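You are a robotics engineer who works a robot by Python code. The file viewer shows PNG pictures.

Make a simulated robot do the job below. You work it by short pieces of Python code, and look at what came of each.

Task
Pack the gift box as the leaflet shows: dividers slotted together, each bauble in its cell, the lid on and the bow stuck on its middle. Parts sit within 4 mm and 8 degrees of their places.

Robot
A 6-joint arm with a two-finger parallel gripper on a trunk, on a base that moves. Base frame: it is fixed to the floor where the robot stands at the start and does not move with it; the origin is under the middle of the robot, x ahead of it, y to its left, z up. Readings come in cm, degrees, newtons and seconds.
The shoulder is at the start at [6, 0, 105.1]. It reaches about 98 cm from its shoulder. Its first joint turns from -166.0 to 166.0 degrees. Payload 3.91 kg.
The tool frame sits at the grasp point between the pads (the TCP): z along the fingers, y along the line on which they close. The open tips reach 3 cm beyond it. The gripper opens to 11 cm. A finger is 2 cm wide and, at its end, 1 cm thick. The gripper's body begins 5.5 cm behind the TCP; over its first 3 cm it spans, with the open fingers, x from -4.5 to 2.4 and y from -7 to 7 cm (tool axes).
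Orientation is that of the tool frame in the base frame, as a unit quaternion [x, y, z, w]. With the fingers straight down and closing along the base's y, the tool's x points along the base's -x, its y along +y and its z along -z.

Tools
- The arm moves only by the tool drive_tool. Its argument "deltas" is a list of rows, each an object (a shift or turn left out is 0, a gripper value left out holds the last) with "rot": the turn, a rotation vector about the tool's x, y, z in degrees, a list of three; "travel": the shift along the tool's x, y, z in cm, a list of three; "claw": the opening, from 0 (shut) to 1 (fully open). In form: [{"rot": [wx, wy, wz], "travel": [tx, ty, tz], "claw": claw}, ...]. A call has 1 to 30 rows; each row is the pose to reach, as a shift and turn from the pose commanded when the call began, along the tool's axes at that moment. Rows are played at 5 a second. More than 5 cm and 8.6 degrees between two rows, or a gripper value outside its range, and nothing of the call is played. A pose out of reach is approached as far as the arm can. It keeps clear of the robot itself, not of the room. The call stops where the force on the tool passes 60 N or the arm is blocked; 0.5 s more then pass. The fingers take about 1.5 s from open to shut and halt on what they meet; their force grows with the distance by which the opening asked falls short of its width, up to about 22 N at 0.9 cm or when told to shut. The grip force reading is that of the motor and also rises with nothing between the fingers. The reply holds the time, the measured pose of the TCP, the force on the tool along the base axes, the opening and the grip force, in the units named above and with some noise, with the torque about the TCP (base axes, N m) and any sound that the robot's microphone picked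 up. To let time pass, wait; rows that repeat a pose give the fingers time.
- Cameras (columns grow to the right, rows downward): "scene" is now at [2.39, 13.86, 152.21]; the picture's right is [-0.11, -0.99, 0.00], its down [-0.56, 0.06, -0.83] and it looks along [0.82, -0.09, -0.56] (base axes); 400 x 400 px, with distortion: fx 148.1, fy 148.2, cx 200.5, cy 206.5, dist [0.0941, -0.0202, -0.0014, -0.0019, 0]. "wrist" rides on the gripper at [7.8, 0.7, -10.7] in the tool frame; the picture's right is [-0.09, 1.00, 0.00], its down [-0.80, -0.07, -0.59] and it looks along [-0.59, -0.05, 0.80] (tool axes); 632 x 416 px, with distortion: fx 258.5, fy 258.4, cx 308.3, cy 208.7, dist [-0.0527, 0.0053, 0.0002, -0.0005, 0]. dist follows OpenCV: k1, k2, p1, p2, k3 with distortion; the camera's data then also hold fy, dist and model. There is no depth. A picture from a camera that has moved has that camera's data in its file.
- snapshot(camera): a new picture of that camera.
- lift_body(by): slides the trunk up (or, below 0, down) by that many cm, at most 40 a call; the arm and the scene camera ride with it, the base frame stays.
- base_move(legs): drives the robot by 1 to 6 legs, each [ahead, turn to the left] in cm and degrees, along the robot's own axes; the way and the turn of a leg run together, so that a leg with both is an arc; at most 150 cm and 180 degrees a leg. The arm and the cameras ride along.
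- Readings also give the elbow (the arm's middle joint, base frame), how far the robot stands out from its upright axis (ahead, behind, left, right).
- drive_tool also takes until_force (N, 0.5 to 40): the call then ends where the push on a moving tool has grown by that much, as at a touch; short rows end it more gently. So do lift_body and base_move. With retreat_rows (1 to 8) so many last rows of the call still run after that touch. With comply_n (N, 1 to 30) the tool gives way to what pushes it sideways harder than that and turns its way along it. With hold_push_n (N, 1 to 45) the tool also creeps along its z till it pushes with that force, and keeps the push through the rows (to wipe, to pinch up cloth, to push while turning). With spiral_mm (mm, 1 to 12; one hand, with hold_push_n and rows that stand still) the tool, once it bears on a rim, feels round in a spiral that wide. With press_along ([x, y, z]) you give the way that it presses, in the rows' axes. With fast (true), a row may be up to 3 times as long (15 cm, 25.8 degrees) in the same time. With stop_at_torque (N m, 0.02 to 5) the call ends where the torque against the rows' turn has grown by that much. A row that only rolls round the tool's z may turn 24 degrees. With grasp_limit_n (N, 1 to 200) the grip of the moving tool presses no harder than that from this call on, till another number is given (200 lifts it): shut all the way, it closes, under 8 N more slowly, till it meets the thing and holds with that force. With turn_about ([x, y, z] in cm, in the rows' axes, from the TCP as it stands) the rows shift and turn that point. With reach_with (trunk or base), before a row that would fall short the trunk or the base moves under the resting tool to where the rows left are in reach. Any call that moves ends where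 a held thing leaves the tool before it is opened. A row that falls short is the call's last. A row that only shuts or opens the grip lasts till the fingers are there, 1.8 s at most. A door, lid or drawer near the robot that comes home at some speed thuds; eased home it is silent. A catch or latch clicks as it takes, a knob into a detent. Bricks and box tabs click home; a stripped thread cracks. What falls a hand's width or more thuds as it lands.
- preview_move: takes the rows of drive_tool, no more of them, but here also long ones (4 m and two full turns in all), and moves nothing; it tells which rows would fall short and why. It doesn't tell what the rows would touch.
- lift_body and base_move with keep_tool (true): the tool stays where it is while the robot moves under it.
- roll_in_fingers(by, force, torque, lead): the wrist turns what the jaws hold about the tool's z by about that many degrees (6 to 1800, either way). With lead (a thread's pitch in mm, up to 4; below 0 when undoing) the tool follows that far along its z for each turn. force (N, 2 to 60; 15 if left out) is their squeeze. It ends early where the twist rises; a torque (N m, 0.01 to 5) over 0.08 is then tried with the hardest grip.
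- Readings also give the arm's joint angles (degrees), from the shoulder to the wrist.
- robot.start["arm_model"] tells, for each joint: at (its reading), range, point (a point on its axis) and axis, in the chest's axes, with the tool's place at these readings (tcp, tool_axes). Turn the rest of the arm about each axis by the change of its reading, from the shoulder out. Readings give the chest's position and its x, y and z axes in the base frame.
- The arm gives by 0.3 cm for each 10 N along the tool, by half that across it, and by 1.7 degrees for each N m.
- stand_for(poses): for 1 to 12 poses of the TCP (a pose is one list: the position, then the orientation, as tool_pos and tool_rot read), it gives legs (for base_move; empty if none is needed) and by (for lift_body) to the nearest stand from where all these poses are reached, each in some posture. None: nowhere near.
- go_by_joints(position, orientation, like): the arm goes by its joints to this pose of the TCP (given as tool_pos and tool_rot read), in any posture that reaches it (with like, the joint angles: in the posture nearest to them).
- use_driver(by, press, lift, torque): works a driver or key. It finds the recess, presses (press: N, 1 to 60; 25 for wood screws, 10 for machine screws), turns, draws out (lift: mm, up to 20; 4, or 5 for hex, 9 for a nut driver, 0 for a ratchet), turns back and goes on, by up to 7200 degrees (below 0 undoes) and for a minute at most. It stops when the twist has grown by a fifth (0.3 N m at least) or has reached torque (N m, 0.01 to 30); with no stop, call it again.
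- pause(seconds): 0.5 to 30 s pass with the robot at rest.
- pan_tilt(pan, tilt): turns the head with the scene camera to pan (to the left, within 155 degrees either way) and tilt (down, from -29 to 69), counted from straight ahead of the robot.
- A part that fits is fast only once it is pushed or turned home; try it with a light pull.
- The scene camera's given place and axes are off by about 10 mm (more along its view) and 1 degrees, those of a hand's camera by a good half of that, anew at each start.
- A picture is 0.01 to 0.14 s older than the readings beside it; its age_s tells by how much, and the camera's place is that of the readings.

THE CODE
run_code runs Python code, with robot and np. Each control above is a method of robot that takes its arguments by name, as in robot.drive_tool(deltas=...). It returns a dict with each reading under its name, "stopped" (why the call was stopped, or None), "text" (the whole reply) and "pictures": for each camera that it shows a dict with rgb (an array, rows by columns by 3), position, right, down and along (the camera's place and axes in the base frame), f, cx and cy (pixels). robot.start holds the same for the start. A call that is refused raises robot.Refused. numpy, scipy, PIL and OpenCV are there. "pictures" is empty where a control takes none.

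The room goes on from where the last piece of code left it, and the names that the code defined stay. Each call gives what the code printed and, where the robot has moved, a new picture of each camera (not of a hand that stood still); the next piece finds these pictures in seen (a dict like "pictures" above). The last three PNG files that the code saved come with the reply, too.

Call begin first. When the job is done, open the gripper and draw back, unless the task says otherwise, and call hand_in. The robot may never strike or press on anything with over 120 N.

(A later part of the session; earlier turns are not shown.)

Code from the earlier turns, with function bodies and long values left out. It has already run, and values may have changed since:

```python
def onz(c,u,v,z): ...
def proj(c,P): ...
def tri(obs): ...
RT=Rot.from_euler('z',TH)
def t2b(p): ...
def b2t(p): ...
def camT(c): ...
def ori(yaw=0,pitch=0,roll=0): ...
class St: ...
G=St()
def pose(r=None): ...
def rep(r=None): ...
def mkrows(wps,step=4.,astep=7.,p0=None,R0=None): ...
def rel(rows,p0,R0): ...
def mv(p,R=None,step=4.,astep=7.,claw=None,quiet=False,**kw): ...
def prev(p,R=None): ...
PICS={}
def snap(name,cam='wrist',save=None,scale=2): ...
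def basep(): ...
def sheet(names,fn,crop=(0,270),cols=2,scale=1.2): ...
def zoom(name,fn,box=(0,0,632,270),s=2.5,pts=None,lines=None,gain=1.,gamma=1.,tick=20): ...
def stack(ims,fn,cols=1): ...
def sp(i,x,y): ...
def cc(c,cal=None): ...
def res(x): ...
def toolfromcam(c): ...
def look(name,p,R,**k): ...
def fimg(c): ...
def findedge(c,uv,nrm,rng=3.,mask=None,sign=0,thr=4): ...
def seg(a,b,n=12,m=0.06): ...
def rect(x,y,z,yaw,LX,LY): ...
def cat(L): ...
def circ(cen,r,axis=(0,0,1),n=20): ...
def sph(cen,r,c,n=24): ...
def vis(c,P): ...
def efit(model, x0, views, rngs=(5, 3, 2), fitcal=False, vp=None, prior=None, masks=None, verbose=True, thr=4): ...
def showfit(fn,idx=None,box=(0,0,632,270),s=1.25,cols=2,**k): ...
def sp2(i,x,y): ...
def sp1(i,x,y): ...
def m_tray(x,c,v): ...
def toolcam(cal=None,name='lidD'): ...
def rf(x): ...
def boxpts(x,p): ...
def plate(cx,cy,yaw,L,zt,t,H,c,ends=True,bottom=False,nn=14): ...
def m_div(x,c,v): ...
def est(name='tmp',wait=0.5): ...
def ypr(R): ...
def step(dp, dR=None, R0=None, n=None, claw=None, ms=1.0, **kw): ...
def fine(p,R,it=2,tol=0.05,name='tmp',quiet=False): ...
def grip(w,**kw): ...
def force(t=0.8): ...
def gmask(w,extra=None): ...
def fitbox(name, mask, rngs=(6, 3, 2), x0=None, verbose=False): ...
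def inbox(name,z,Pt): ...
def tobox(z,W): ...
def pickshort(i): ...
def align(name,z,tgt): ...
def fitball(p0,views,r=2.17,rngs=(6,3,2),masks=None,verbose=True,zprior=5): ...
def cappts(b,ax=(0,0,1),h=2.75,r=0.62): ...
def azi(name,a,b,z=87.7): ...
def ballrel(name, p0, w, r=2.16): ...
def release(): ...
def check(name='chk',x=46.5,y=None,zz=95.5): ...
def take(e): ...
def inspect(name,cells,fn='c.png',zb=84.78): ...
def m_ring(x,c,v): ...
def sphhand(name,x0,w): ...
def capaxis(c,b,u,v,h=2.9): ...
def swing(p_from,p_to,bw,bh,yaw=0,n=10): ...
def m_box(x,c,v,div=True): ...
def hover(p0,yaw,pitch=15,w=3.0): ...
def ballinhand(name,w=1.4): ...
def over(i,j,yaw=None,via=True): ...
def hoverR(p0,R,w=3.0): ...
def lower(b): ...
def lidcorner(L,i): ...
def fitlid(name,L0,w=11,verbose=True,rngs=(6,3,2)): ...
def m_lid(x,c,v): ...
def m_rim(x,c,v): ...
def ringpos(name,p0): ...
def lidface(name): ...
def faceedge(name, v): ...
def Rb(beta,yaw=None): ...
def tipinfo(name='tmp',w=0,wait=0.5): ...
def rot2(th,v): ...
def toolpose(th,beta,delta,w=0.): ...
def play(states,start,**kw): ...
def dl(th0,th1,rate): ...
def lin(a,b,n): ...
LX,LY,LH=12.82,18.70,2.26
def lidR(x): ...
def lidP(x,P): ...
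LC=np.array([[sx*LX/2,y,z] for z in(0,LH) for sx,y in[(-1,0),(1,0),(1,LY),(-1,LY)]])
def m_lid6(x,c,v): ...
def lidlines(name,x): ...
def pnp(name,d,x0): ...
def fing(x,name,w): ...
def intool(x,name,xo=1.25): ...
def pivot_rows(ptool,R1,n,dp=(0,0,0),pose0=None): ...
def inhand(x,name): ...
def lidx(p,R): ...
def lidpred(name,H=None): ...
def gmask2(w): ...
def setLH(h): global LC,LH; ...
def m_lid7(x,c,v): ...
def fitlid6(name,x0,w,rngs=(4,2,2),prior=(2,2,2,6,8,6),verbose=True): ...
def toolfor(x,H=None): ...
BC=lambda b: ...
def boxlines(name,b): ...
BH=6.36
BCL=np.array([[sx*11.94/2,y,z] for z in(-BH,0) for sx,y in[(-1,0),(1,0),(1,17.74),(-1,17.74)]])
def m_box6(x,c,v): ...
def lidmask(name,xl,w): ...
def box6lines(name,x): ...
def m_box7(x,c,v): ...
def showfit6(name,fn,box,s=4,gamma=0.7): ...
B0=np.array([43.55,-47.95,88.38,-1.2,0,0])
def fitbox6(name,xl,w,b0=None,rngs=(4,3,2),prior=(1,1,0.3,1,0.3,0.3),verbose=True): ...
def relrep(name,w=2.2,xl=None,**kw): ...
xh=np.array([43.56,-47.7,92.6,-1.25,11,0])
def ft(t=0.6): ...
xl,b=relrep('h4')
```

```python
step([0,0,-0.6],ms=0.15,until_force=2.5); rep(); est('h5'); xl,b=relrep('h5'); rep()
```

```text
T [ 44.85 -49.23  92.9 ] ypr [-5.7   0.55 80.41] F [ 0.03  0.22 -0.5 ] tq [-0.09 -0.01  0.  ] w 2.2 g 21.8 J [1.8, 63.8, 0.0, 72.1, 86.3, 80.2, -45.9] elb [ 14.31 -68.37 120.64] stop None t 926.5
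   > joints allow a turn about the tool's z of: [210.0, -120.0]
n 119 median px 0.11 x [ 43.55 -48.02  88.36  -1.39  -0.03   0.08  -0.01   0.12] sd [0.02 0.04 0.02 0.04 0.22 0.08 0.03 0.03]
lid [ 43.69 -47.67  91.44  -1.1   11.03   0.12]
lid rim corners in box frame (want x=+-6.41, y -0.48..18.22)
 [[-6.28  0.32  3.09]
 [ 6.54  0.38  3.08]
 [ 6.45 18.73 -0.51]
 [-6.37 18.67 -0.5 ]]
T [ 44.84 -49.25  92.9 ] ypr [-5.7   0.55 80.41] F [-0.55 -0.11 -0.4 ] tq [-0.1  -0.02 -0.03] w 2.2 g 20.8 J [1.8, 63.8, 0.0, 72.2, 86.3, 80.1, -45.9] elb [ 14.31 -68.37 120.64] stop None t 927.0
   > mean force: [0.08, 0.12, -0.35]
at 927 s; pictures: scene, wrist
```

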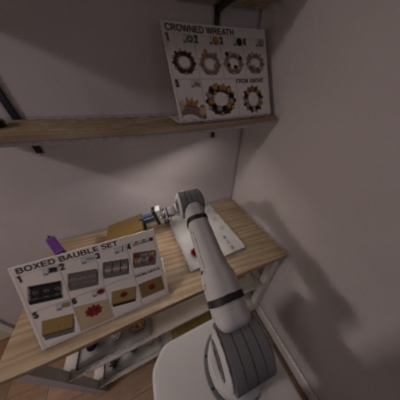

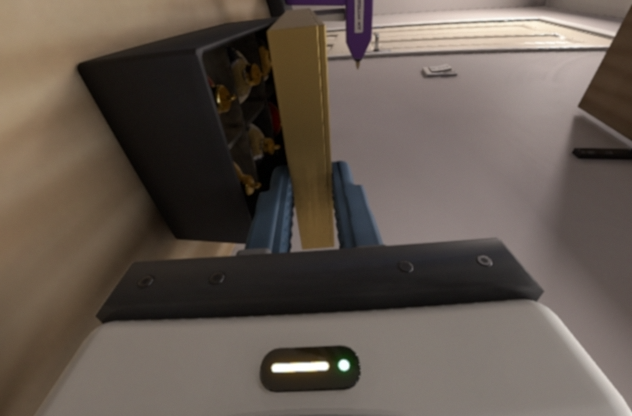

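```python
step([-0.08,-0.45,-0.3],dR=[0,0,-0.15],ms=0.12,until_force=2.5); step([0,0,-0.5],ms=0.15,until_force=2.5); rep(); est('h6'); xl,b=relrep('h6'); rep()
zoom('h6','b.png',box=(60,0,350,260),s=3.6,pts=np.r_[box6lines('h6',b),lidlines('h6',xl)],gamma=0.7)
```

```text
T [ 44.74 -49.85  92.23] ypr [-5.7   0.55 80.41] F [-0.39 -0.58 -0.2 ] tq [-0.06 -0.01 -0.03] w 2.2 g 21.9 J [2.2, 64.5, 0.0, 72.1, 86.1, 80.4, -46.6] elb [ 14.51 -68.91 119.88] stop None t 929.4
   > joints allow a turn about the tool's z of: [210.0, -120.0]
n 104 median px 0.09 x [ 43.51 -47.94  88.35  -1.26  -0.06   0.14  -0.     0.11] sd [0.02 0.04 0.02 0.04 0.25 0.09 0.03 0.03]
lid [ 43.55 -48.13  90.67  -0.93  10.99   0.19]
lid rim corners in box frame (want x=+-6.41, y -0.48..18.22)
 [[-6.37 -0.23  2.32]
 [ 6.45 -0.16  2.31]
 [ 6.35 18.19 -1.27]
 [-6.47 18.13 -1.26]]
T [ 44.75 -49.84  92.24] ypr [-5.7   0.55 80.41] F [ 0.   0.  -1.2] tq [-0.05  0.01  0.01] w 2.2 g 21.7 J [2.2, 64.5, 0.0, 72.1, 86.1, 80.4, -46.6] elb [ 14.53 -69.01 119.87] stop None t 929.9
   > mean force: [0.06, -0.51, -0.63]
at 930 s; pictures: scene, wrist, b.png
```

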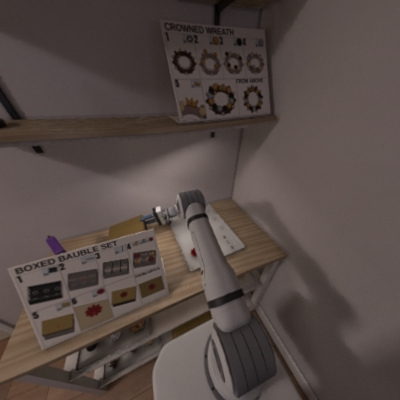

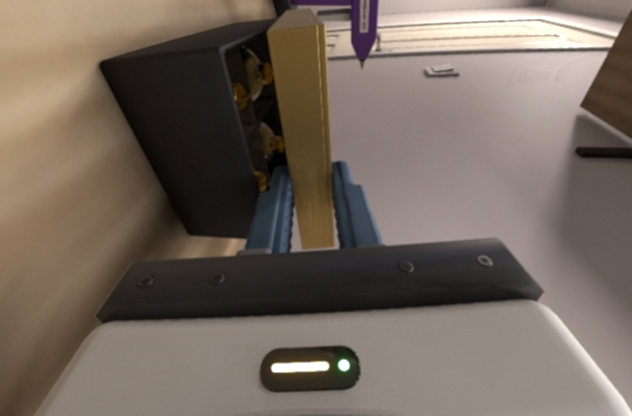

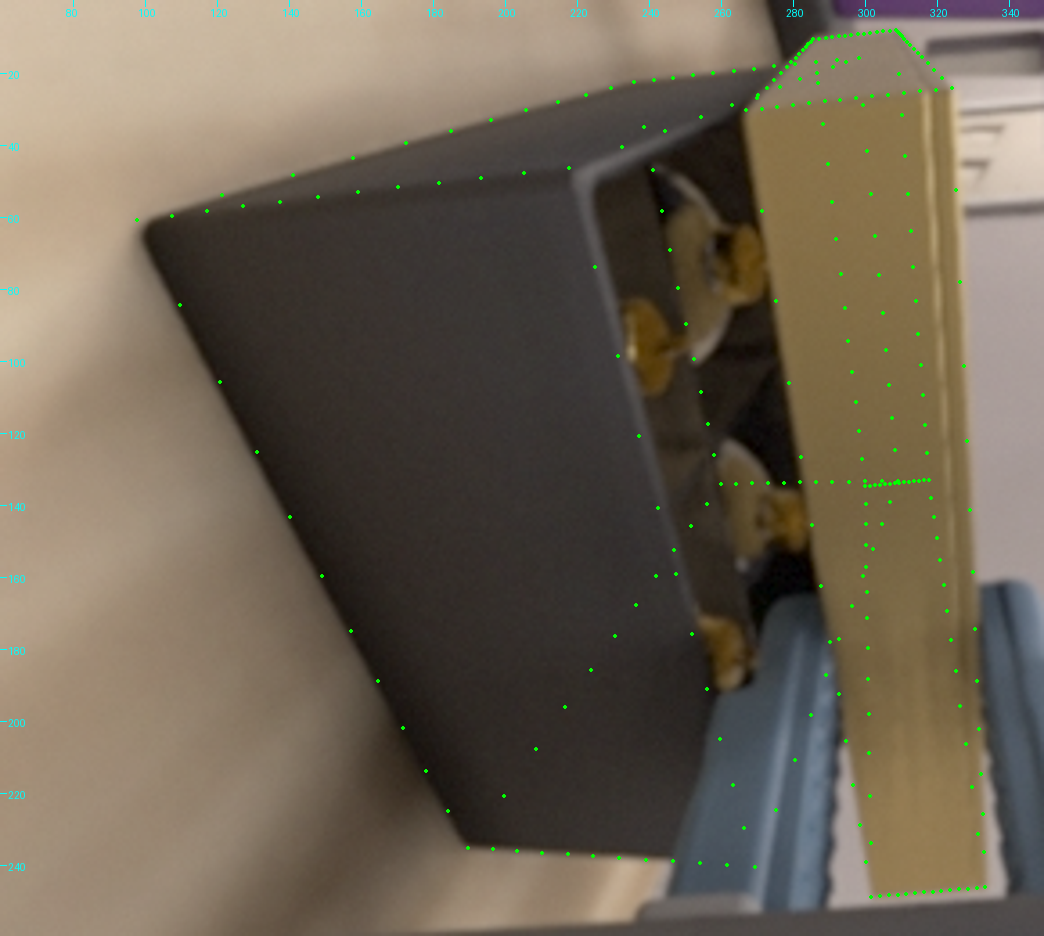

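```python
step([0,0,-0.62],ms=0.15,until_force=2.5); rep(); est('h7'); xl,b=relrep('h7'); rep()
```

```text
T [ 44.64 -50.    91.69] ypr [-5.7   0.55 80.41] F [-0.81  0.78 -0.5 ] tq [-0.04 -0.    0.  ] w 2.2 g 21.2 J [2.3, 65.0, 0.0, 71.9, 86.1, 80.4, -46.9] elb [ 14.52 -69.02 119.48] stop None t 931.1
   > joints allow a turn about the tool's z of: [220.0, -120.0]
n 95 median px 0.07 x [ 43.45 -47.93  88.34  -1.3   -0.03  -0.02  -0.     0.11] sd [0.02 0.04 0.02 0.04 0.26 0.1  0.03 0.03]
lid [ 43.48 -48.17  90.09  -0.99  11.     0.08]
lid rim corners in box frame (want x=+-6.41, y -0.48..18.22)
 [[-6.37 -0.27  1.77]
 [ 6.45 -0.21  1.75]
 [ 6.35 18.15 -1.83]
 [-6.47 18.08 -1.81]]
T [ 44.67 -49.99  91.64] ypr [-5.7   0.55 80.41] F [-0.56  0.25 -0.1 ] tq [-0.05 -0.02  0.02] w 2.2 g 20.9 J [2.3, 65.1, 0.0, 71.8, 86.1, 80.4, -46.9] elb [ 14.61 -68.97 119.68] stop None t 931.6
   > mean force: [-0.39, -0.21, -0.79]
at 932 s; pictures: scene, wrist
```

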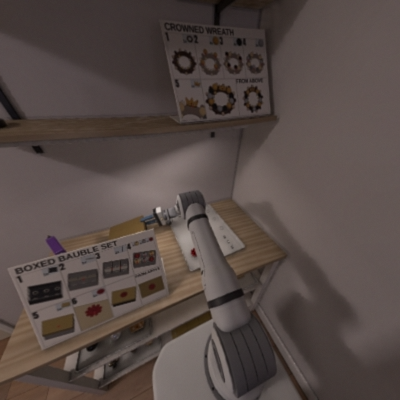

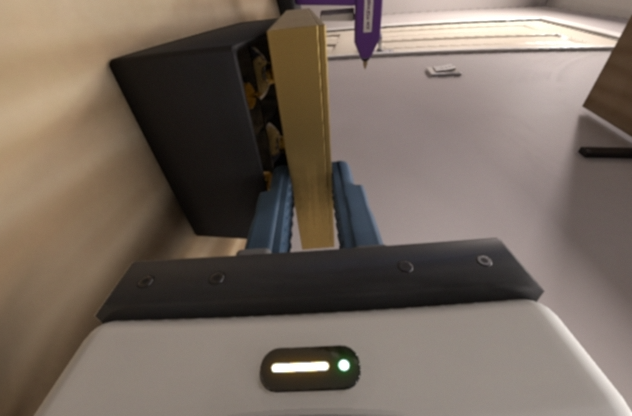

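```python
step([0,0,0.2],n=2,claw=2.9/11); print(force(0.6)); est('r1'); rep()
xl=fitlid6('r1',lidpred('r1')+[0,0,-0.35,0,-0.5,0],2.9,rngs=(5,3,2)); intool(xl,'r1'); xl,b=relrep('r1',2.9,xl)
def tipbox(name,b,w):
    q,S=toolfromcam(PICS[name]); P=np.array([[1,-w/2,3],[-1,-w/2,3],[1,-w/2-1,3],[-1,-w/2-1,3],[0,-5.3,-5.5]])
    print('B tip in box frame\n',lidR(b).inv().apply(q+S.apply(P)-b[:3]))
tipbox('r1',b,2.9)
zoom('r1','b.png',box=(60,0,350,260),s=3.6,pts=np.r_[box6lines('r1',b),lidlines('r1',xl)],gamma=0.7)
```

```text
[ 0.25 -0.07 -0.44]
T [ 44.67 -49.96  91.75] ypr [-6.21  0.59 80.42] F [-0.06  0.64  0.1 ] tq [-0.03  0.01  0.03] w 2.95 g 0.1 J [2.3, 64.7, 0.0, 72.3, 86.5, 80.1, -47.0] elb [ 14.4  -68.98 119.65] stop None t 933.5
   > mean force: [0.03, 0.42, -0.51]
n 157 median px 0.16 x [ 43.67 -48.39  89.97  -1.48  11.11  -0.24] sd [0.01 0.04 0.01 0.05 0.05 0.06]
bottom edge [-0.01 -1.41  1.79] top edge [0.01 0.81 1.84] far [ 2.81 -1.85 20.31]
n 93 median px 0.09 x [ 43.6  -48.03  88.34  -1.35  -0.05  -0.02  -0.     0.11] sd [0.02 0.05 0.02 0.04 0.26 0.1  0.03 0.03]
lid [ 43.67 -48.39  89.97  -1.48  11.11  -0.24]
lid rim corners in box frame (want x=+-6.41, y -0.48..18.22)
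 [[-6.34 -0.35  1.61]
 [ 6.48 -0.37  1.65]
 [ 6.53 17.98 -1.96]
 [-6.29 18.   -2.01]]
B tip in box frame
 [[ 0.42  0.91  1.37]
 [ 2.41  0.73  1.39]
 [ 0.41  0.74  0.39]
 [ 2.41  0.56  0.41]
 [ 0.66 -8.18 -0.96]]
at 933 s; pictures: scene, wrist, b.png
```

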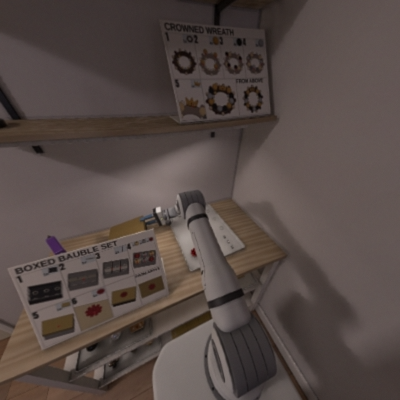

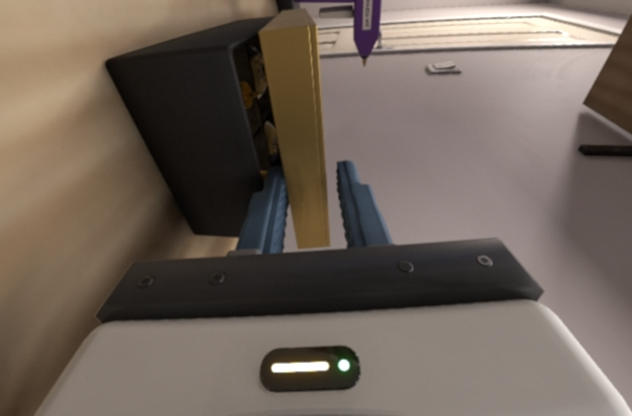

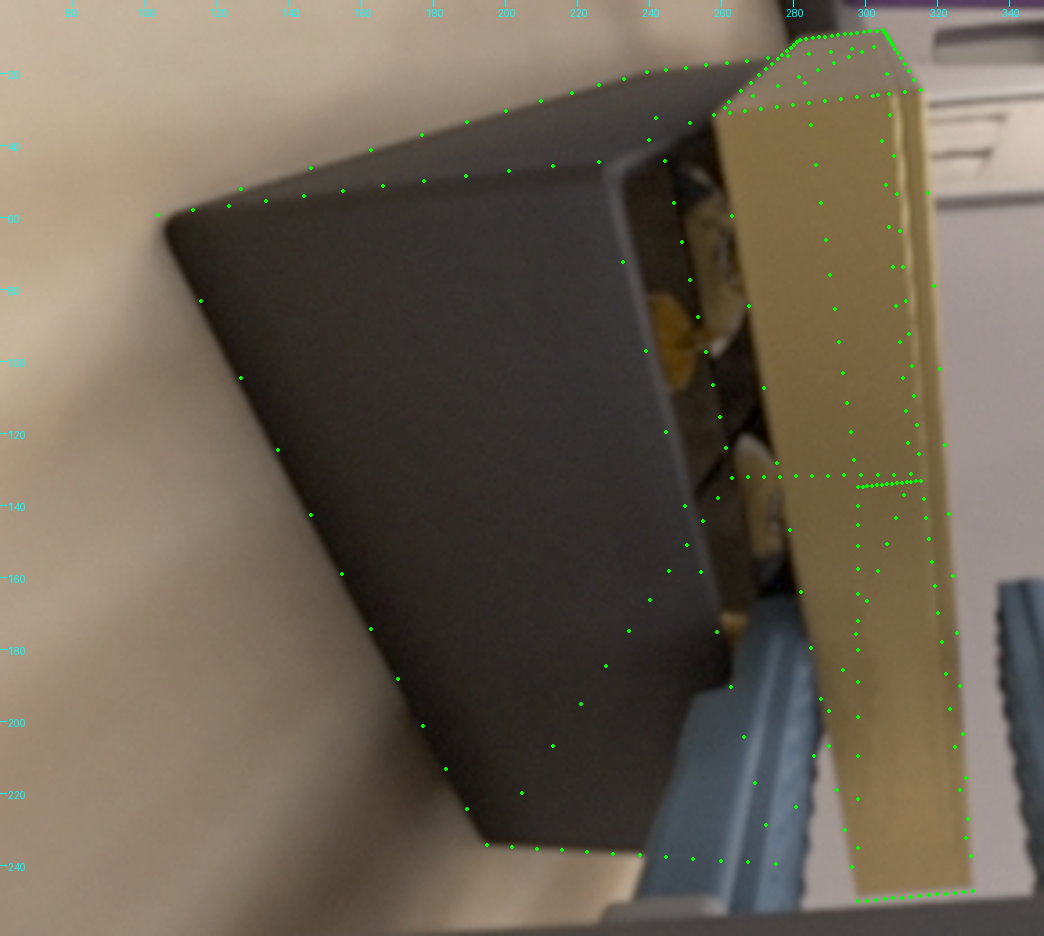

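```python
step([0,-0.5,0.05],ms=0.1); est('r2'); rep()
xl=fitlid6('r2',xl,2.9,rngs=(6,3,2)); intool(xl,'r2'); xl,b=relrep('r2',2.9,xl); tipbox('r2',b,2.9)
zoom('r2','b.png',box=(160,0,360,260),s=4,pts=np.r_[box6lines('r2',b),lidlines('r2',xl)],gamma=0.7)
```

```text
T [ 44.75 -50.34  91.81] ypr [-6.23  0.57 80.35] F [ 0.75  0.22 -0.2 ] tq [-0.03 -0.04 -0.02] w 2.95 g 0.2 J [2.7, 64.7, 0.0, 72.3, 86.2, 80.4, -46.9] elb [ 14.61 -69.04 120.17] stop None t 935.6
   > mean force: [0.18, 0.0, -0.27]
n 165 median px 0.17 x [ 43.62 -48.29  89.92  -1.27  11.01  -0.18] sd [0.01 0.02 0.01 0.05 0.05 0.06]
bottom edge [ 0.04 -1.41  2.33] top edge [0.06 0.81 2.38] far [ 2.89 -1.85 20.85]
n 92 median px 0.11 x [ 43.54 -47.96  88.27  -1.22  -0.07   0.05  -0.     0.1 ] sd [0.02 0.05 0.02 0.05 0.26 0.1  0.03 0.03]
lid [ 43.62 -48.29  89.92  -1.27  11.01  -0.18]
lid rim corners in box frame (want x=+-6.41, y -0.48..18.22)
 [[-6.32 -0.33  1.62]
 [ 6.5  -0.33  1.67]
 [ 6.51 18.02 -1.92]
 [-6.31 18.02 -1.97]]
B tip in box frame
 [[ 0.44  0.41  1.49]
 [ 2.43  0.23  1.51]
 [ 0.43  0.24  0.5 ]
 [ 2.42  0.06  0.52]
 [ 0.68 -8.68 -0.86]]
at 936 s; pictures: scene, wrist, b.png
```

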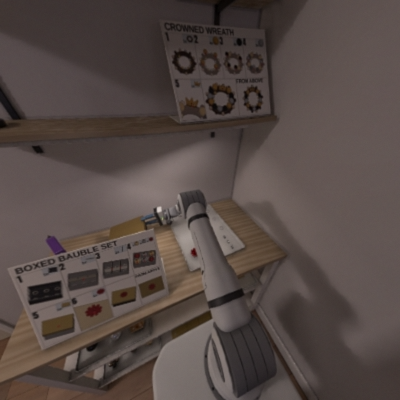

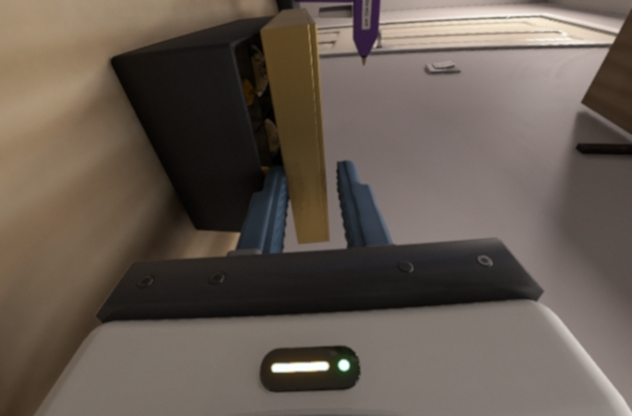

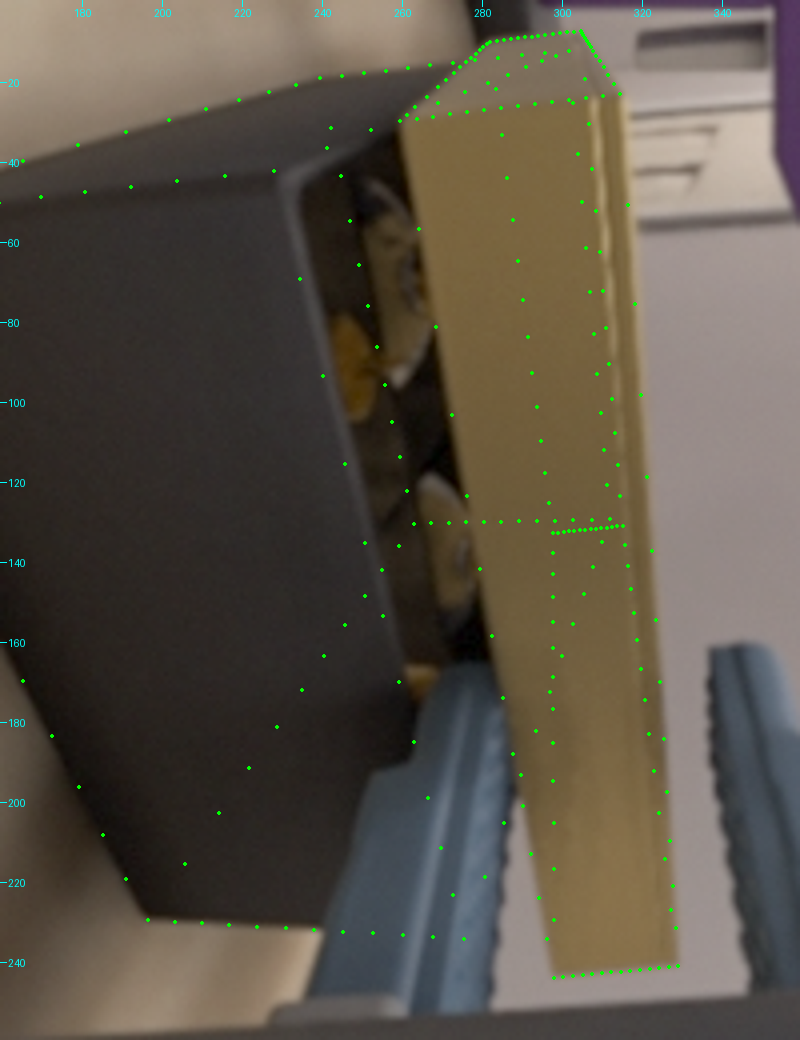

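```python
step([0,-0.33,-0.25],ms=0.08); est('r3'); rep()
xl=fitlid6('r3',xl+[0,0,-0.25,0,-0.7,0],2.9,rngs=(6,3,2)); intool(xl,'r3'); xl,b=relrep('r3',2.9,xl); tipbox('r3',b,2.9)
zoom('r3','b.png',box=(160,0,360,260),s=4,pts=np.r_[box6lines('r3',b),lidlines('r3',xl)],gamma=0.7)
```

```text
T [ 44.69 -50.72  91.56] ypr [-6.3   0.66 80.33] F [-0.61  0.17  0.2 ] tq [-0.05 -0.    0.  ] w 2.95 g 0.3 J [2.9, 64.9, 0.0, 72.2, 86.0, 80.5, -47.1] elb [ 14.51 -69.6  119.65] stop None t 937.3
   > mean force: [-0.31, 0.09, -0.39]
n 165 median px 0.18 x [ 43.53 -48.36  89.79  -1.45  10.03  -0.24] sd [0.01 0.02 0.01 0.05 0.05 0.06]
bottom edge [ 0.07 -1.41  2.55] top edge [0.09 0.81 2.56] far [ 2.89 -1.54 21.08]
n 87 median px 0.11 x [ 43.48 -47.97  88.44  -1.31  -0.06  -0.04  -0.     0.1 ] sd [0.02 0.05 0.02 0.05 0.27 0.11 0.03 0.03]
lid [ 43.53 -48.36  89.79  -1.45  10.03  -0.24]
lid rim corners in box frame (want x=+-6.41, y -0.48..18.22)
 [[-6.35 -0.37  1.32]
 [ 6.47 -0.39  1.37]
 [ 6.51 18.02 -1.91]
 [-6.31 18.04 -1.96]]
B tip in box frame
 [[ 0.42  0.13  1.23]
 [ 2.41 -0.04  1.25]
 [ 0.41 -0.04  0.24]
 [ 2.41 -0.21  0.26]
 [ 0.66 -8.95 -1.12]]
at 937 s; pictures: scene, wrist, b.png
```

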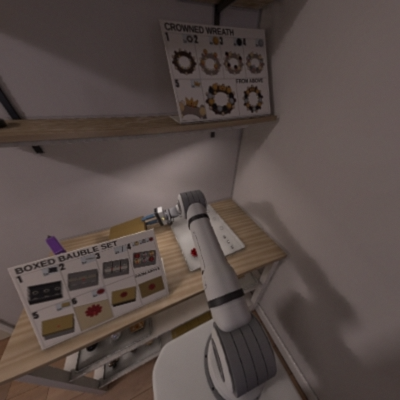

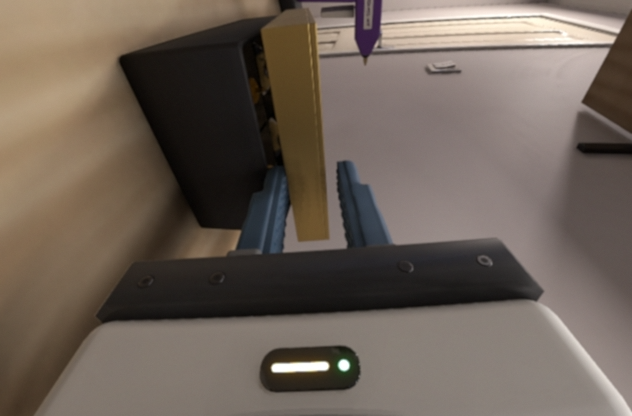

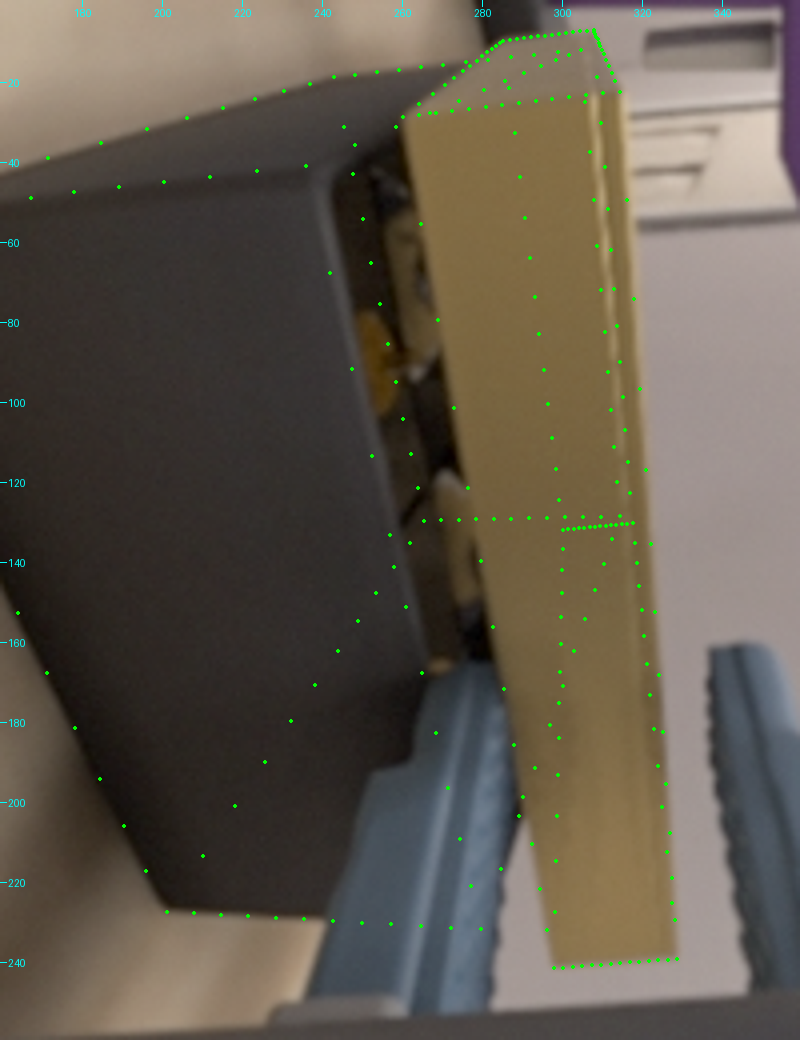

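```python
step([0,-0.08,-0.1],ms=0.08); step([0,-0.08,-0.8],ms=0.12,until_force=2.5); rep(); est('r4'); rep()
xl=fitlid6('r4',xl+[0,-0.1,-0.9,0,-2.8,0],2.9,rngs=(6,3,2)); intool(xl,'r4'); xl,b=relrep('r4',2.9,xl); tipbox('r4',b,2.9)
zoom('r4','b.png',box=(160,0,360,260),s=4,pts=np.r_[box6lines('r4',b),lidlines('r4',xl)],gamma=0.7)
```

```text
T [ 44.66 -50.85  91.47] ypr [-6.22  0.65 80.66] F [-0.17  0.47  3.3 ] tq [0.11 0.01 0.04] w 2.86 g 0.1 J [3.0, 65.3, 0.0, 72.1, 86.2, 80.8, -47.4] elb [ 14.86 -69.32 119.28] stop stopped in row 3: the force on the tool changed by as much as was asked; the commanded pose now lies on the row's line, as far along as the tool got t 939.2
   > joints allow a turn about the tool's z of: [220.0, -120.0]
   > stopped in row 3: the force on the tool changed by as much as was asked; the commanded pose now lies on the row's line, as far along as the tool got
T [ 44.66 -50.85  91.47] ypr [-6.22  0.65 80.66] F [-0.47 -0.89  2.7 ] tq [ 0.06 -0.03  0.  ] w 2.86 g 0.0 J [3.0, 65.3, 0.0, 72.1, 86.2, 80.8, -47.4] elb [ 14.86 -69.32 119.28] stop None t 939.7
   > mean force: [-0.1, 0.43, 2.96]
n 123 median px 0.33 x [ 43.35 -48.61  88.73  -2.38   5.31  -0.65] sd [0.02 0.03 0.01 0.09 0.06 0.13]
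bottom edge [ 0.34 -2.24  2.54] top edge [ 0.35 -0.03  2.39] far [ 2.88 -0.94 21.07]
n 62 median px 0.08 x [ 43.59 -48.01  88.34  -1.45   0.04  -0.06  -0.     0.1 ] sd [0.02 0.05 0.06 0.07 0.29 0.11 0.03 0.05]
lid [ 43.35 -48.61  88.73  -2.38   5.31  -0.65]
lid rim corners in box frame (want x=+-6.41, y -0.48..18.22)
 [[-6.64 -0.51  0.33]
 [ 6.18 -0.71  0.46]
 [ 6.48 17.91 -1.26]
 [-6.34 18.1  -1.39]]
B tip in box frame
 [[ 0.4   0.    1.11]
 [ 2.4  -0.17  1.13]
 [ 0.4  -0.16  0.12]
 [ 2.39 -0.33  0.14]
 [ 0.66 -9.06 -1.31]]
at 940 s; pictures: scene, wrist, b.png
```

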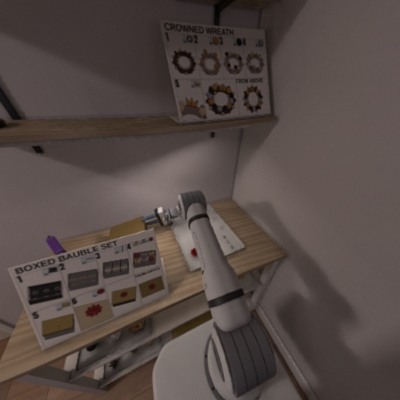

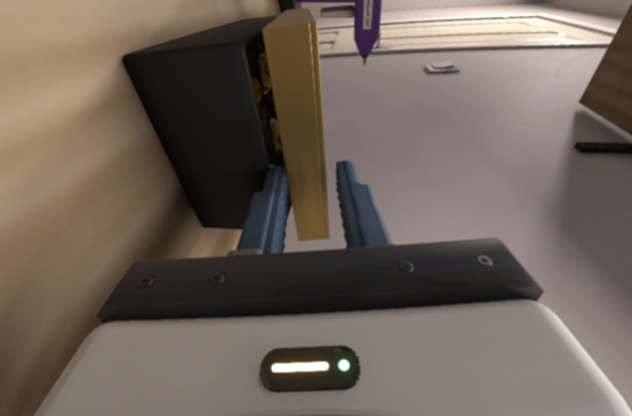

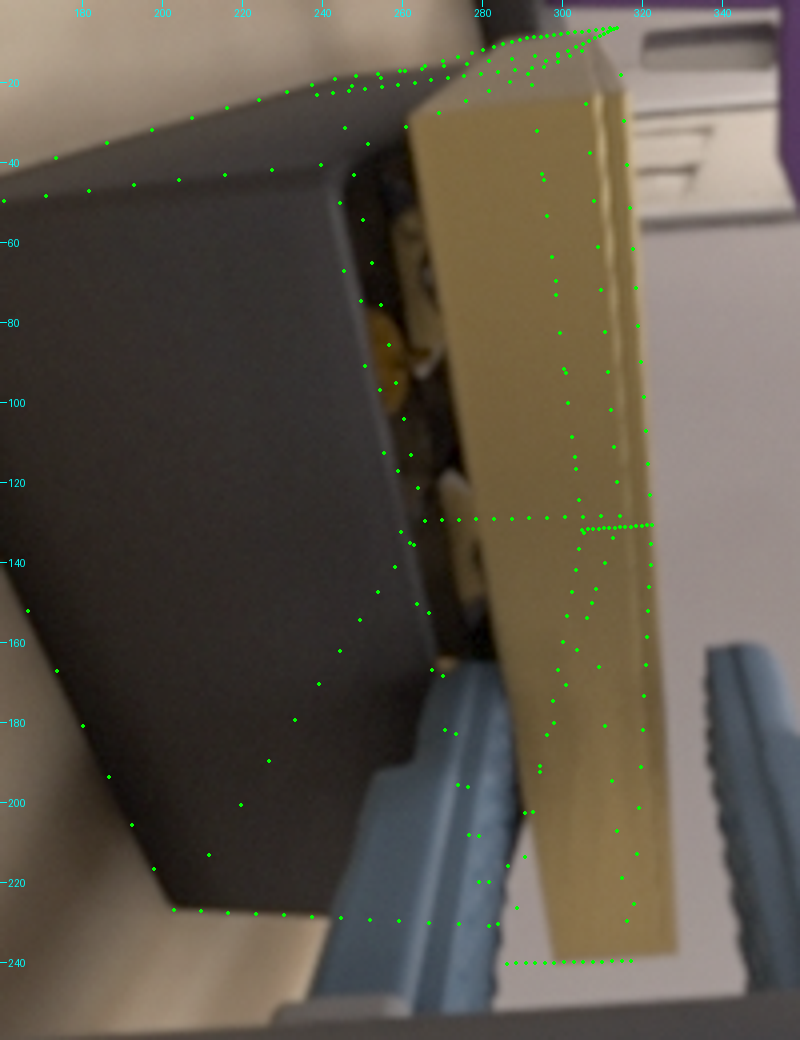

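```python
step([0,0,0.25],ms=0.1); step([0,-0.2,0],ms=0.07); step([0,-0.06,-0.7],ms=0.1,until_force=2.0); rep(); est('r5'); rep()
def lidonB(name,w,xprev,far=None):
    q,S=toolfromcam(PICS[name]); c=q+S.apply([0,-w/2+0.05,2.7]); x=np.array(xprev,float); fz=lidP(x,[0,LY,0])
    x[2]=c[2]; x[4]=np.degrees(np.arcsin((x[2]-fz[2])/LY)); x[1]=fz[1]-LY*np.cos(np.radians(x[4])); return x
X3=np.array([43.53,-48.36,89.79,-1.45,10.03,-0.24])
xl=fitlid6('r5',lidonB('r5',2.95,X3),2.9,rngs=(6,3,2)); intool(xl,'r5'); xl,b=relrep('r5',2.9,xl); tipbox('r5',b,2.9)
zoom('r5','b.png',box=(160,0,360,260),s=4,pts=np.r_[box6lines('r5',b),lidlines('r5',xl)],gamma=0.7)
```

```text
T [ 44.76 -51.03  91.44] ypr [-6.22  0.65 80.66] F [-1.41 -0.86  0.5 ] tq [-0.    0.04  0.02] w 2.89 g 0.1 J [3.2, 65.1, 0.0, 72.1, 86.0, 80.9, -47.3] elb [ 14.77 -69.7  119.43] stop stopped in row 4: the force on the tool changed by as much as was asked; the commanded pose now lies on the row's line, as far along as the tool got t 942.6
   > joints allow a turn about the tool's z of: [220.0, -120.0]
   > stopped in row 4: the force on the tool changed by as much as was asked; the commanded pose now lies on the row's line, as far along as the tool got
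T [ 44.76 -51.03  91.44] ypr [-6.22  0.65 80.66] F [-0.66 -1.    0.5 ] tq [0.01 0.04 0.06] w 2.89 g 0.0 J [3.2, 65.1, 0.0, 72.1, 86.0, 80.9, -47.3] elb [ 14.77 -69.7  119.43] stop None t 943.1
   > mean force: [-0.84, -0.53, 0.63]
n 166 median px 0.18 x [ 43.64 -48.36  89.61  -1.41   9.78  -0.1 ] sd [0.01 0.02 0.01 0.05 0.05 0.06]
bottom edge [ 0.07 -1.41  2.84] top edge [0.09 0.81 2.86] far [ 2.89 -1.53 21.37]
n 88 median px 0.09 x [ 43.59 -47.95  88.36  -1.32  -0.07   0.04   0.     0.09] sd [0.02 0.05 0.02 0.05 0.27 0.1  0.03 0.03]
lid [ 43.64 -48.36  89.61  -1.41   9.78  -0.1 ]
lid rim corners in box frame (want x=+-6.41, y -0.48..18.22)
 [[-6.35 -0.4   1.24]
 [ 6.47 -0.42  1.27]
 [ 6.5  18.01 -1.92]
 [-6.32 18.02 -1.95]]
B tip in box frame
 [[ 0.4  -0.19  1.18]
 [ 2.4  -0.36  1.2 ]
 [ 0.4  -0.35  0.2 ]
 [ 2.39 -0.52  0.22]
 [ 0.66 -9.26 -1.21]]
at 943 s; pictures: scene, wrist, b.png
```

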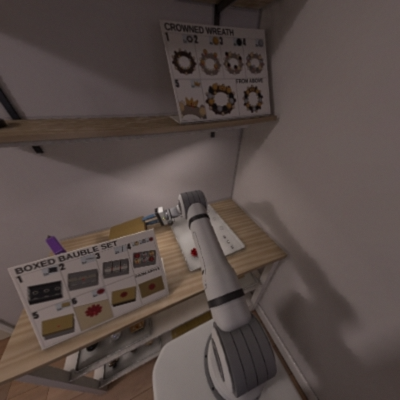

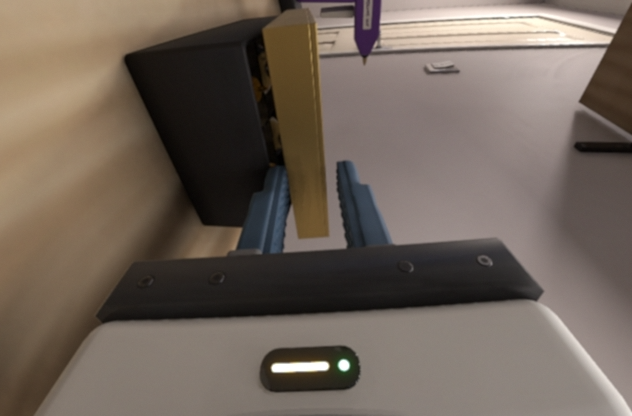

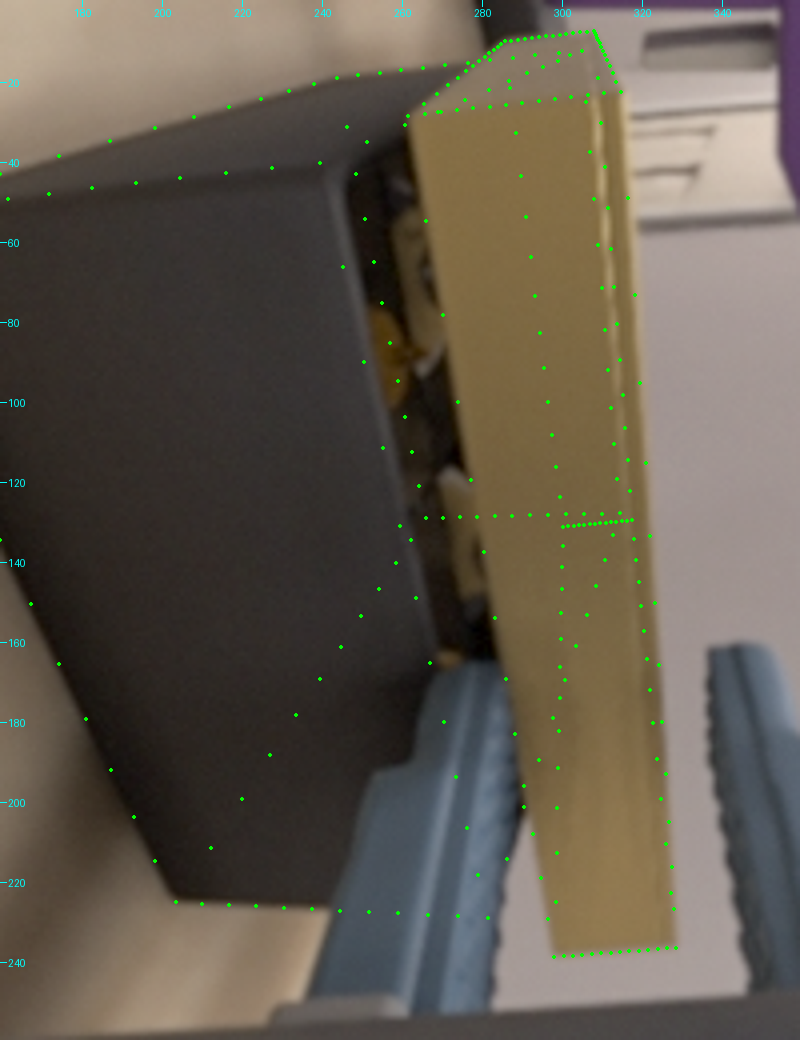

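```python
X3=xl
step([0,-0.16,0.05],ms=0.06); step([0,-0.12,-0.8],ms=0.1,until_force=2.5); rep(); est('r6'); rep()
xl=fitlid6('r6',lidonB('r6',2.95,X3),2.9,rngs=(6,3,2)); intool(xl,'r6'); xl,b=relrep('r6',2.9,xl); tipbox('r6',b,2.9)
zoom('r6','b.png',box=(160,0,360,260),s=4,pts=np.r_[box6lines('r6',b),lidlines('r6',xl)],gamma=0.7)
```

```text
T [ 44.7  -51.28  90.91] ypr [-6.22  0.65 80.66] F [-0.17  0.83 -0.9 ] tq [-0.01 -0.01  0.02] w 2.93 g 0.3 J [3.5, 65.9, 0.0, 71.6, 85.8, 81.0, -47.6] elb [ 14.85 -69.74 118.99] stop None t 946.2
   > joints allow a turn about the tool's z of: [220.0, -120.0]
T [ 44.64 -51.27  90.73] ypr [-6.21  0.81 80.62] F [-0.39 -0.22 -0.7 ] tq [-0.03 -0.01  0.01] w 2.93 g 0.2 J [3.5, 65.9, 0.0, 71.8, 85.9, 81.0, -47.7] elb [ 14.85 -69.74 118.99] stop None t 946.7
   > mean force: [0.22, 0.1, -0.31]
n 163 median px 0.19 x [ 43.71 -48.37  88.83  -1.42   8.28  -0.34] sd [0.01 0.02 0.01 0.07 0.04 0.07]
bottom edge [ 0.03 -1.42  3.19] top edge [0.05 0.8  3.14] far [ 2.85 -1.02 21.72]
n 81 median px 0.08 x [ 43.56 -48.03  88.35  -1.29  -0.03  -0.05  -0.     0.09] sd [0.02 0.05 0.02 0.05 0.27 0.11 0.03 0.03]
lid [ 43.71 -48.37  88.83  -1.42   8.28  -0.34]
lid rim corners in box frame (want x=+-6.41, y -0.48..18.22)
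 [[-6.25 -0.33  0.45]
 [ 6.57 -0.35  0.52]
 [ 6.61 18.16 -2.19]
 [-6.21 18.18 -2.25]]
B tip in box frame
 [[ 0.43 -0.45  0.48]
 [ 2.42 -0.62  0.5 ]
 [ 0.42 -0.62 -0.5 ]
 [ 2.42 -0.79 -0.48]
 [ 0.68 -9.52 -1.89]]
at 947 s; pictures: scene, wrist, b.png
```

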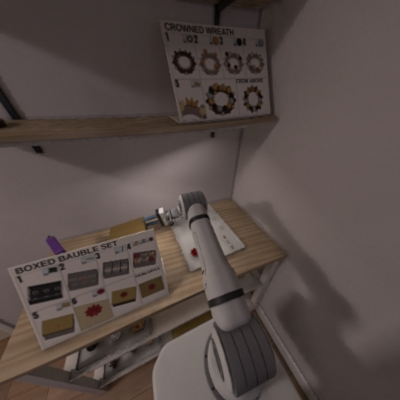

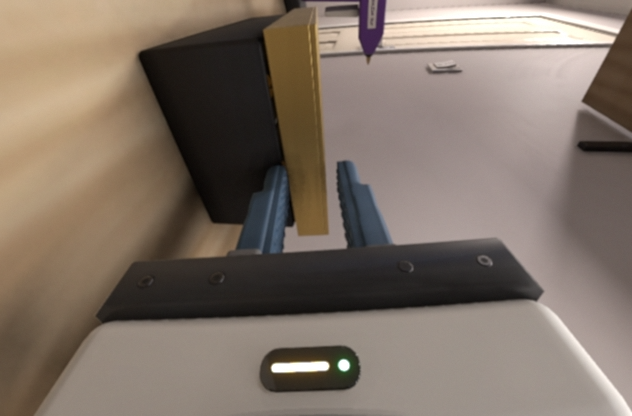

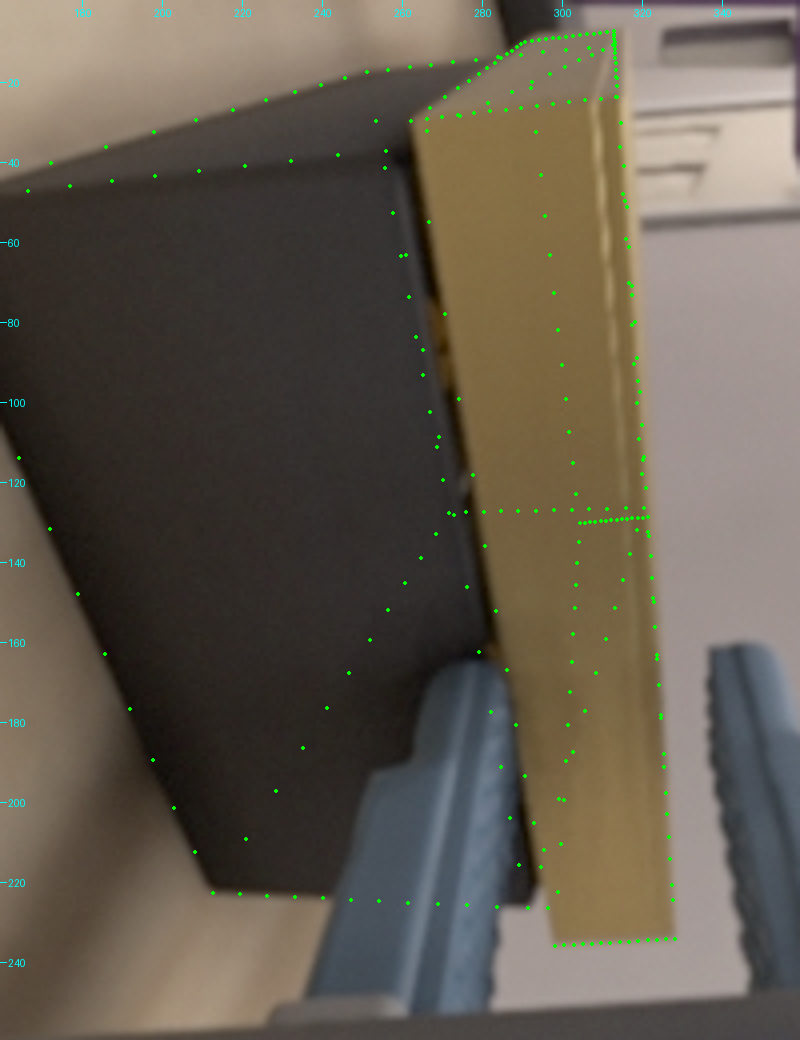

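```python
X3=xl
step([0,0,-1.0],ms=0.1,until_force=2.5); rep(); est('r7'); rep()
zoom('r7','b.png',box=(100,0,400,260),s=3.6,gamma=0.7)
```

```text
T [ 44.61 -51.34  89.93] ypr [-6.21  0.81 80.62] F [-1.08 -0.36  1.5 ] tq [0.09 0.   0.02] w 2.98 g 1.1 J [3.5, 66.9, 0.0, 71.3, 86.0, 81.0, -48.3] elb [ 14.93 -69.66 118.15] stop None t 949.0
   > joints allow a turn about the tool's z of: [220.0, -120.0]
T [ 44.61 -51.36  89.9 ] ypr [-6.22  0.65 80.66] F [-0.17  1.55  1.6 ] tq [ 0.02  0.02 -0.01] w 2.93 g 1.2 J [3.5, 66.9, 0.0, 71.3, 86.0, 81.0, -48.4] elb [ 14.93 -69.66 118.15] stop None t 949.5
   > mean force: [-0.66, 0.68, 1.92]
at 950 s; pictures: scene, wrist, b.png
```

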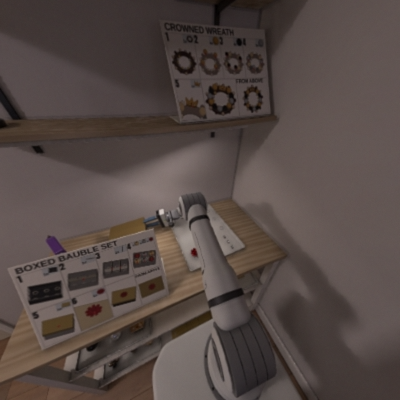

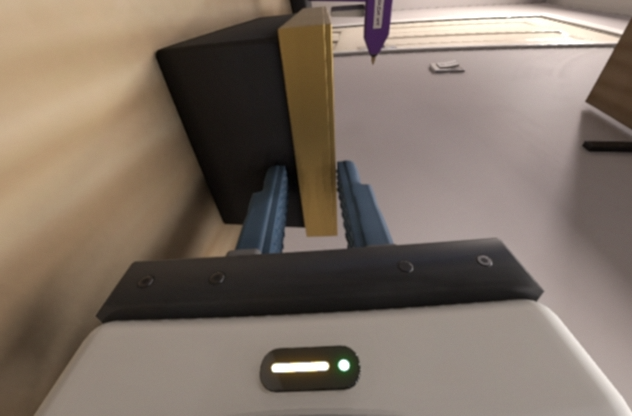

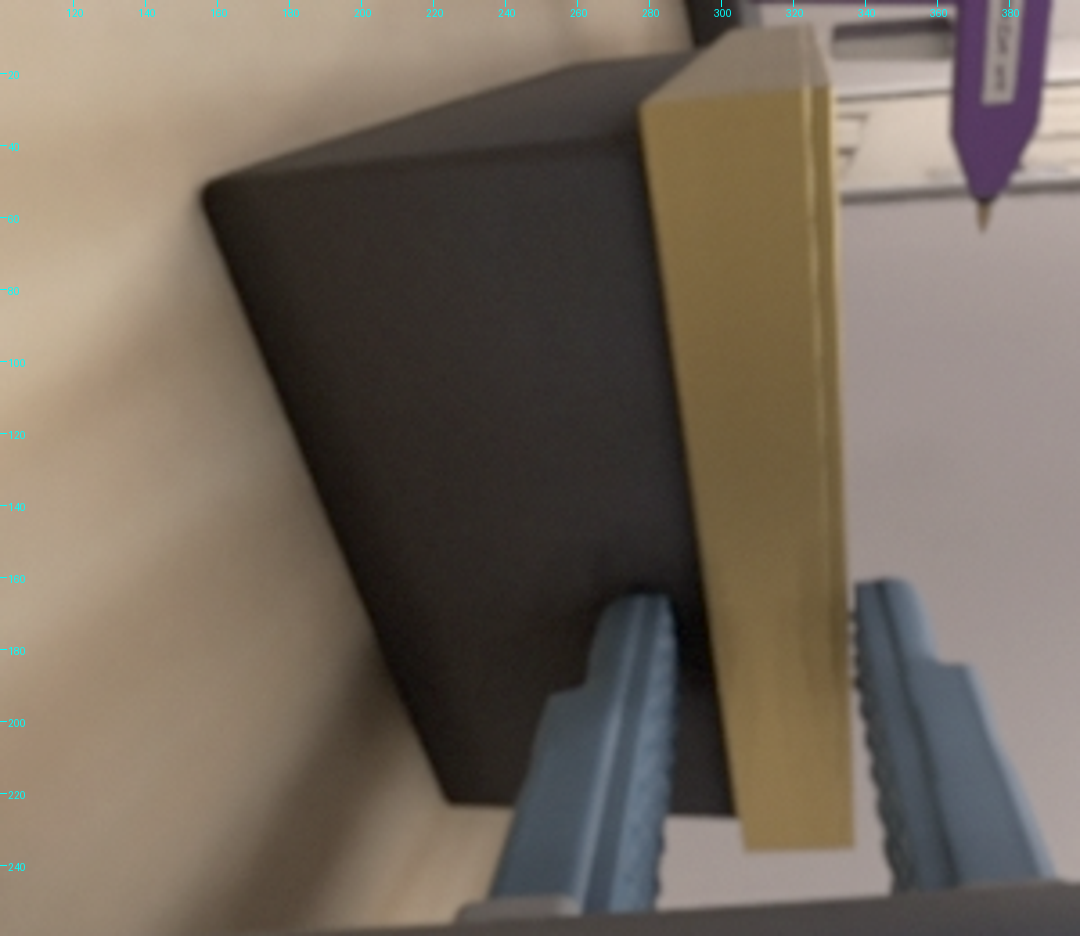

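```python
step([0,0,0.25],ms=0.1); est('r8'); rep()
x0=pnp('r7',{0:(277,28.5),4:(329.5,23),1:(306,236),5:(336.5,235),7:(325,6.5)},X3)
xl=fitlid6('r7',x0,2.9,rngs=(4,3,2)); intool(xl,'r7'); xl,b=relrep('r7',2.9,xl)
xl=fitlid6('r8',xl,2.9,rngs=(5,3,2)); intool(xl,'r8'); xl,b=relrep('r8',2.9,xl); tipbox('r8',b,2.9)
zoom('r8','b.png',box=(140,0,360,260),s=4,pts=np.r_[box6lines('r8',b),lidlines('r8',xl)],gamma=0.7)
```

```text
T [ 44.74 -51.26  89.98] ypr [-6.14  0.72 80.64] F [-0.53 -0.25 -0.8 ] tq [-0.01  0.01 -0.02] w 2.92 g 0.1 J [3.5, 66.7, 0.0, 71.4, 85.9, 81.0, -48.2] elb [ 15.16 -69.96 118.29] stop None t 950.8
   > mean force: [0.05, 0.2, 0.27]
pnp [ 43.61 -48.28  88.51  -1.47   6.47   0.  ] 0.16340320582560253
n 159 median px 0.12 x [ 43.61 -48.36  88.52  -1.18   6.5    0.15] sd [0.01 0.02 0.01 0.06 0.05 0.07]
bottom edge [ 0.01 -0.82  3.07] top edge [0.   1.4  2.96] far [ 2.91  0.12 21.57]
n 71 median px 0.1 x [ 43.49 -47.94  88.38  -1.33  -0.04  -0.04  -0.     0.1 ] sd [0.02 0.05 0.06 0.05 0.26 0.11 0.03 0.05]
lid [ 43.61 -48.36  88.52  -1.18   6.5    0.15]
lid rim corners in box frame (want x=+-6.41, y -0.48..18.22)
 [[-6.28 -0.43  0.15]
 [ 6.54 -0.4   0.11]
 [ 6.49 18.18 -2.02]
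 [-6.33 18.15 -1.97]]
n 166 median px 0.13 x [ 43.69 -48.48  88.62  -1.13   6.43   0.02] sd [0.01 0.02 0.01 0.06 0.05 0.07]
bottom edge [ 0.03 -0.96  3.08] top edge [0.03 1.26 2.96] far [ 2.93  0.01 21.57]
n 69 median px 0.09 x [ 43.58 -48.04  88.45  -1.27  -0.06  -0.08  -0.     0.1 ] sd [0.02 0.05 0.07 0.05 0.26 0.11 0.03 0.05]
lid [ 43.69 -48.48  88.62  -1.13   6.43   0.02]
lid rim corners in box frame (want x=+-6.41, y -0.48..18.22)
 [[-6.28 -0.45  0.19]
 [ 6.54 -0.42  0.17]
 [ 6.49 18.16 -1.95]
 [-6.33 18.13 -1.92]]
B tip in box frame
 [[ 0.4  -0.51 -0.31]
 [ 2.39 -0.68 -0.29]
 [ 0.4  -0.68 -1.29]
 [ 2.39 -0.85 -1.27]
 [ 0.65 -9.58 -2.7 ]]
at 951 s; pictures: scene, wrist, b.png
```

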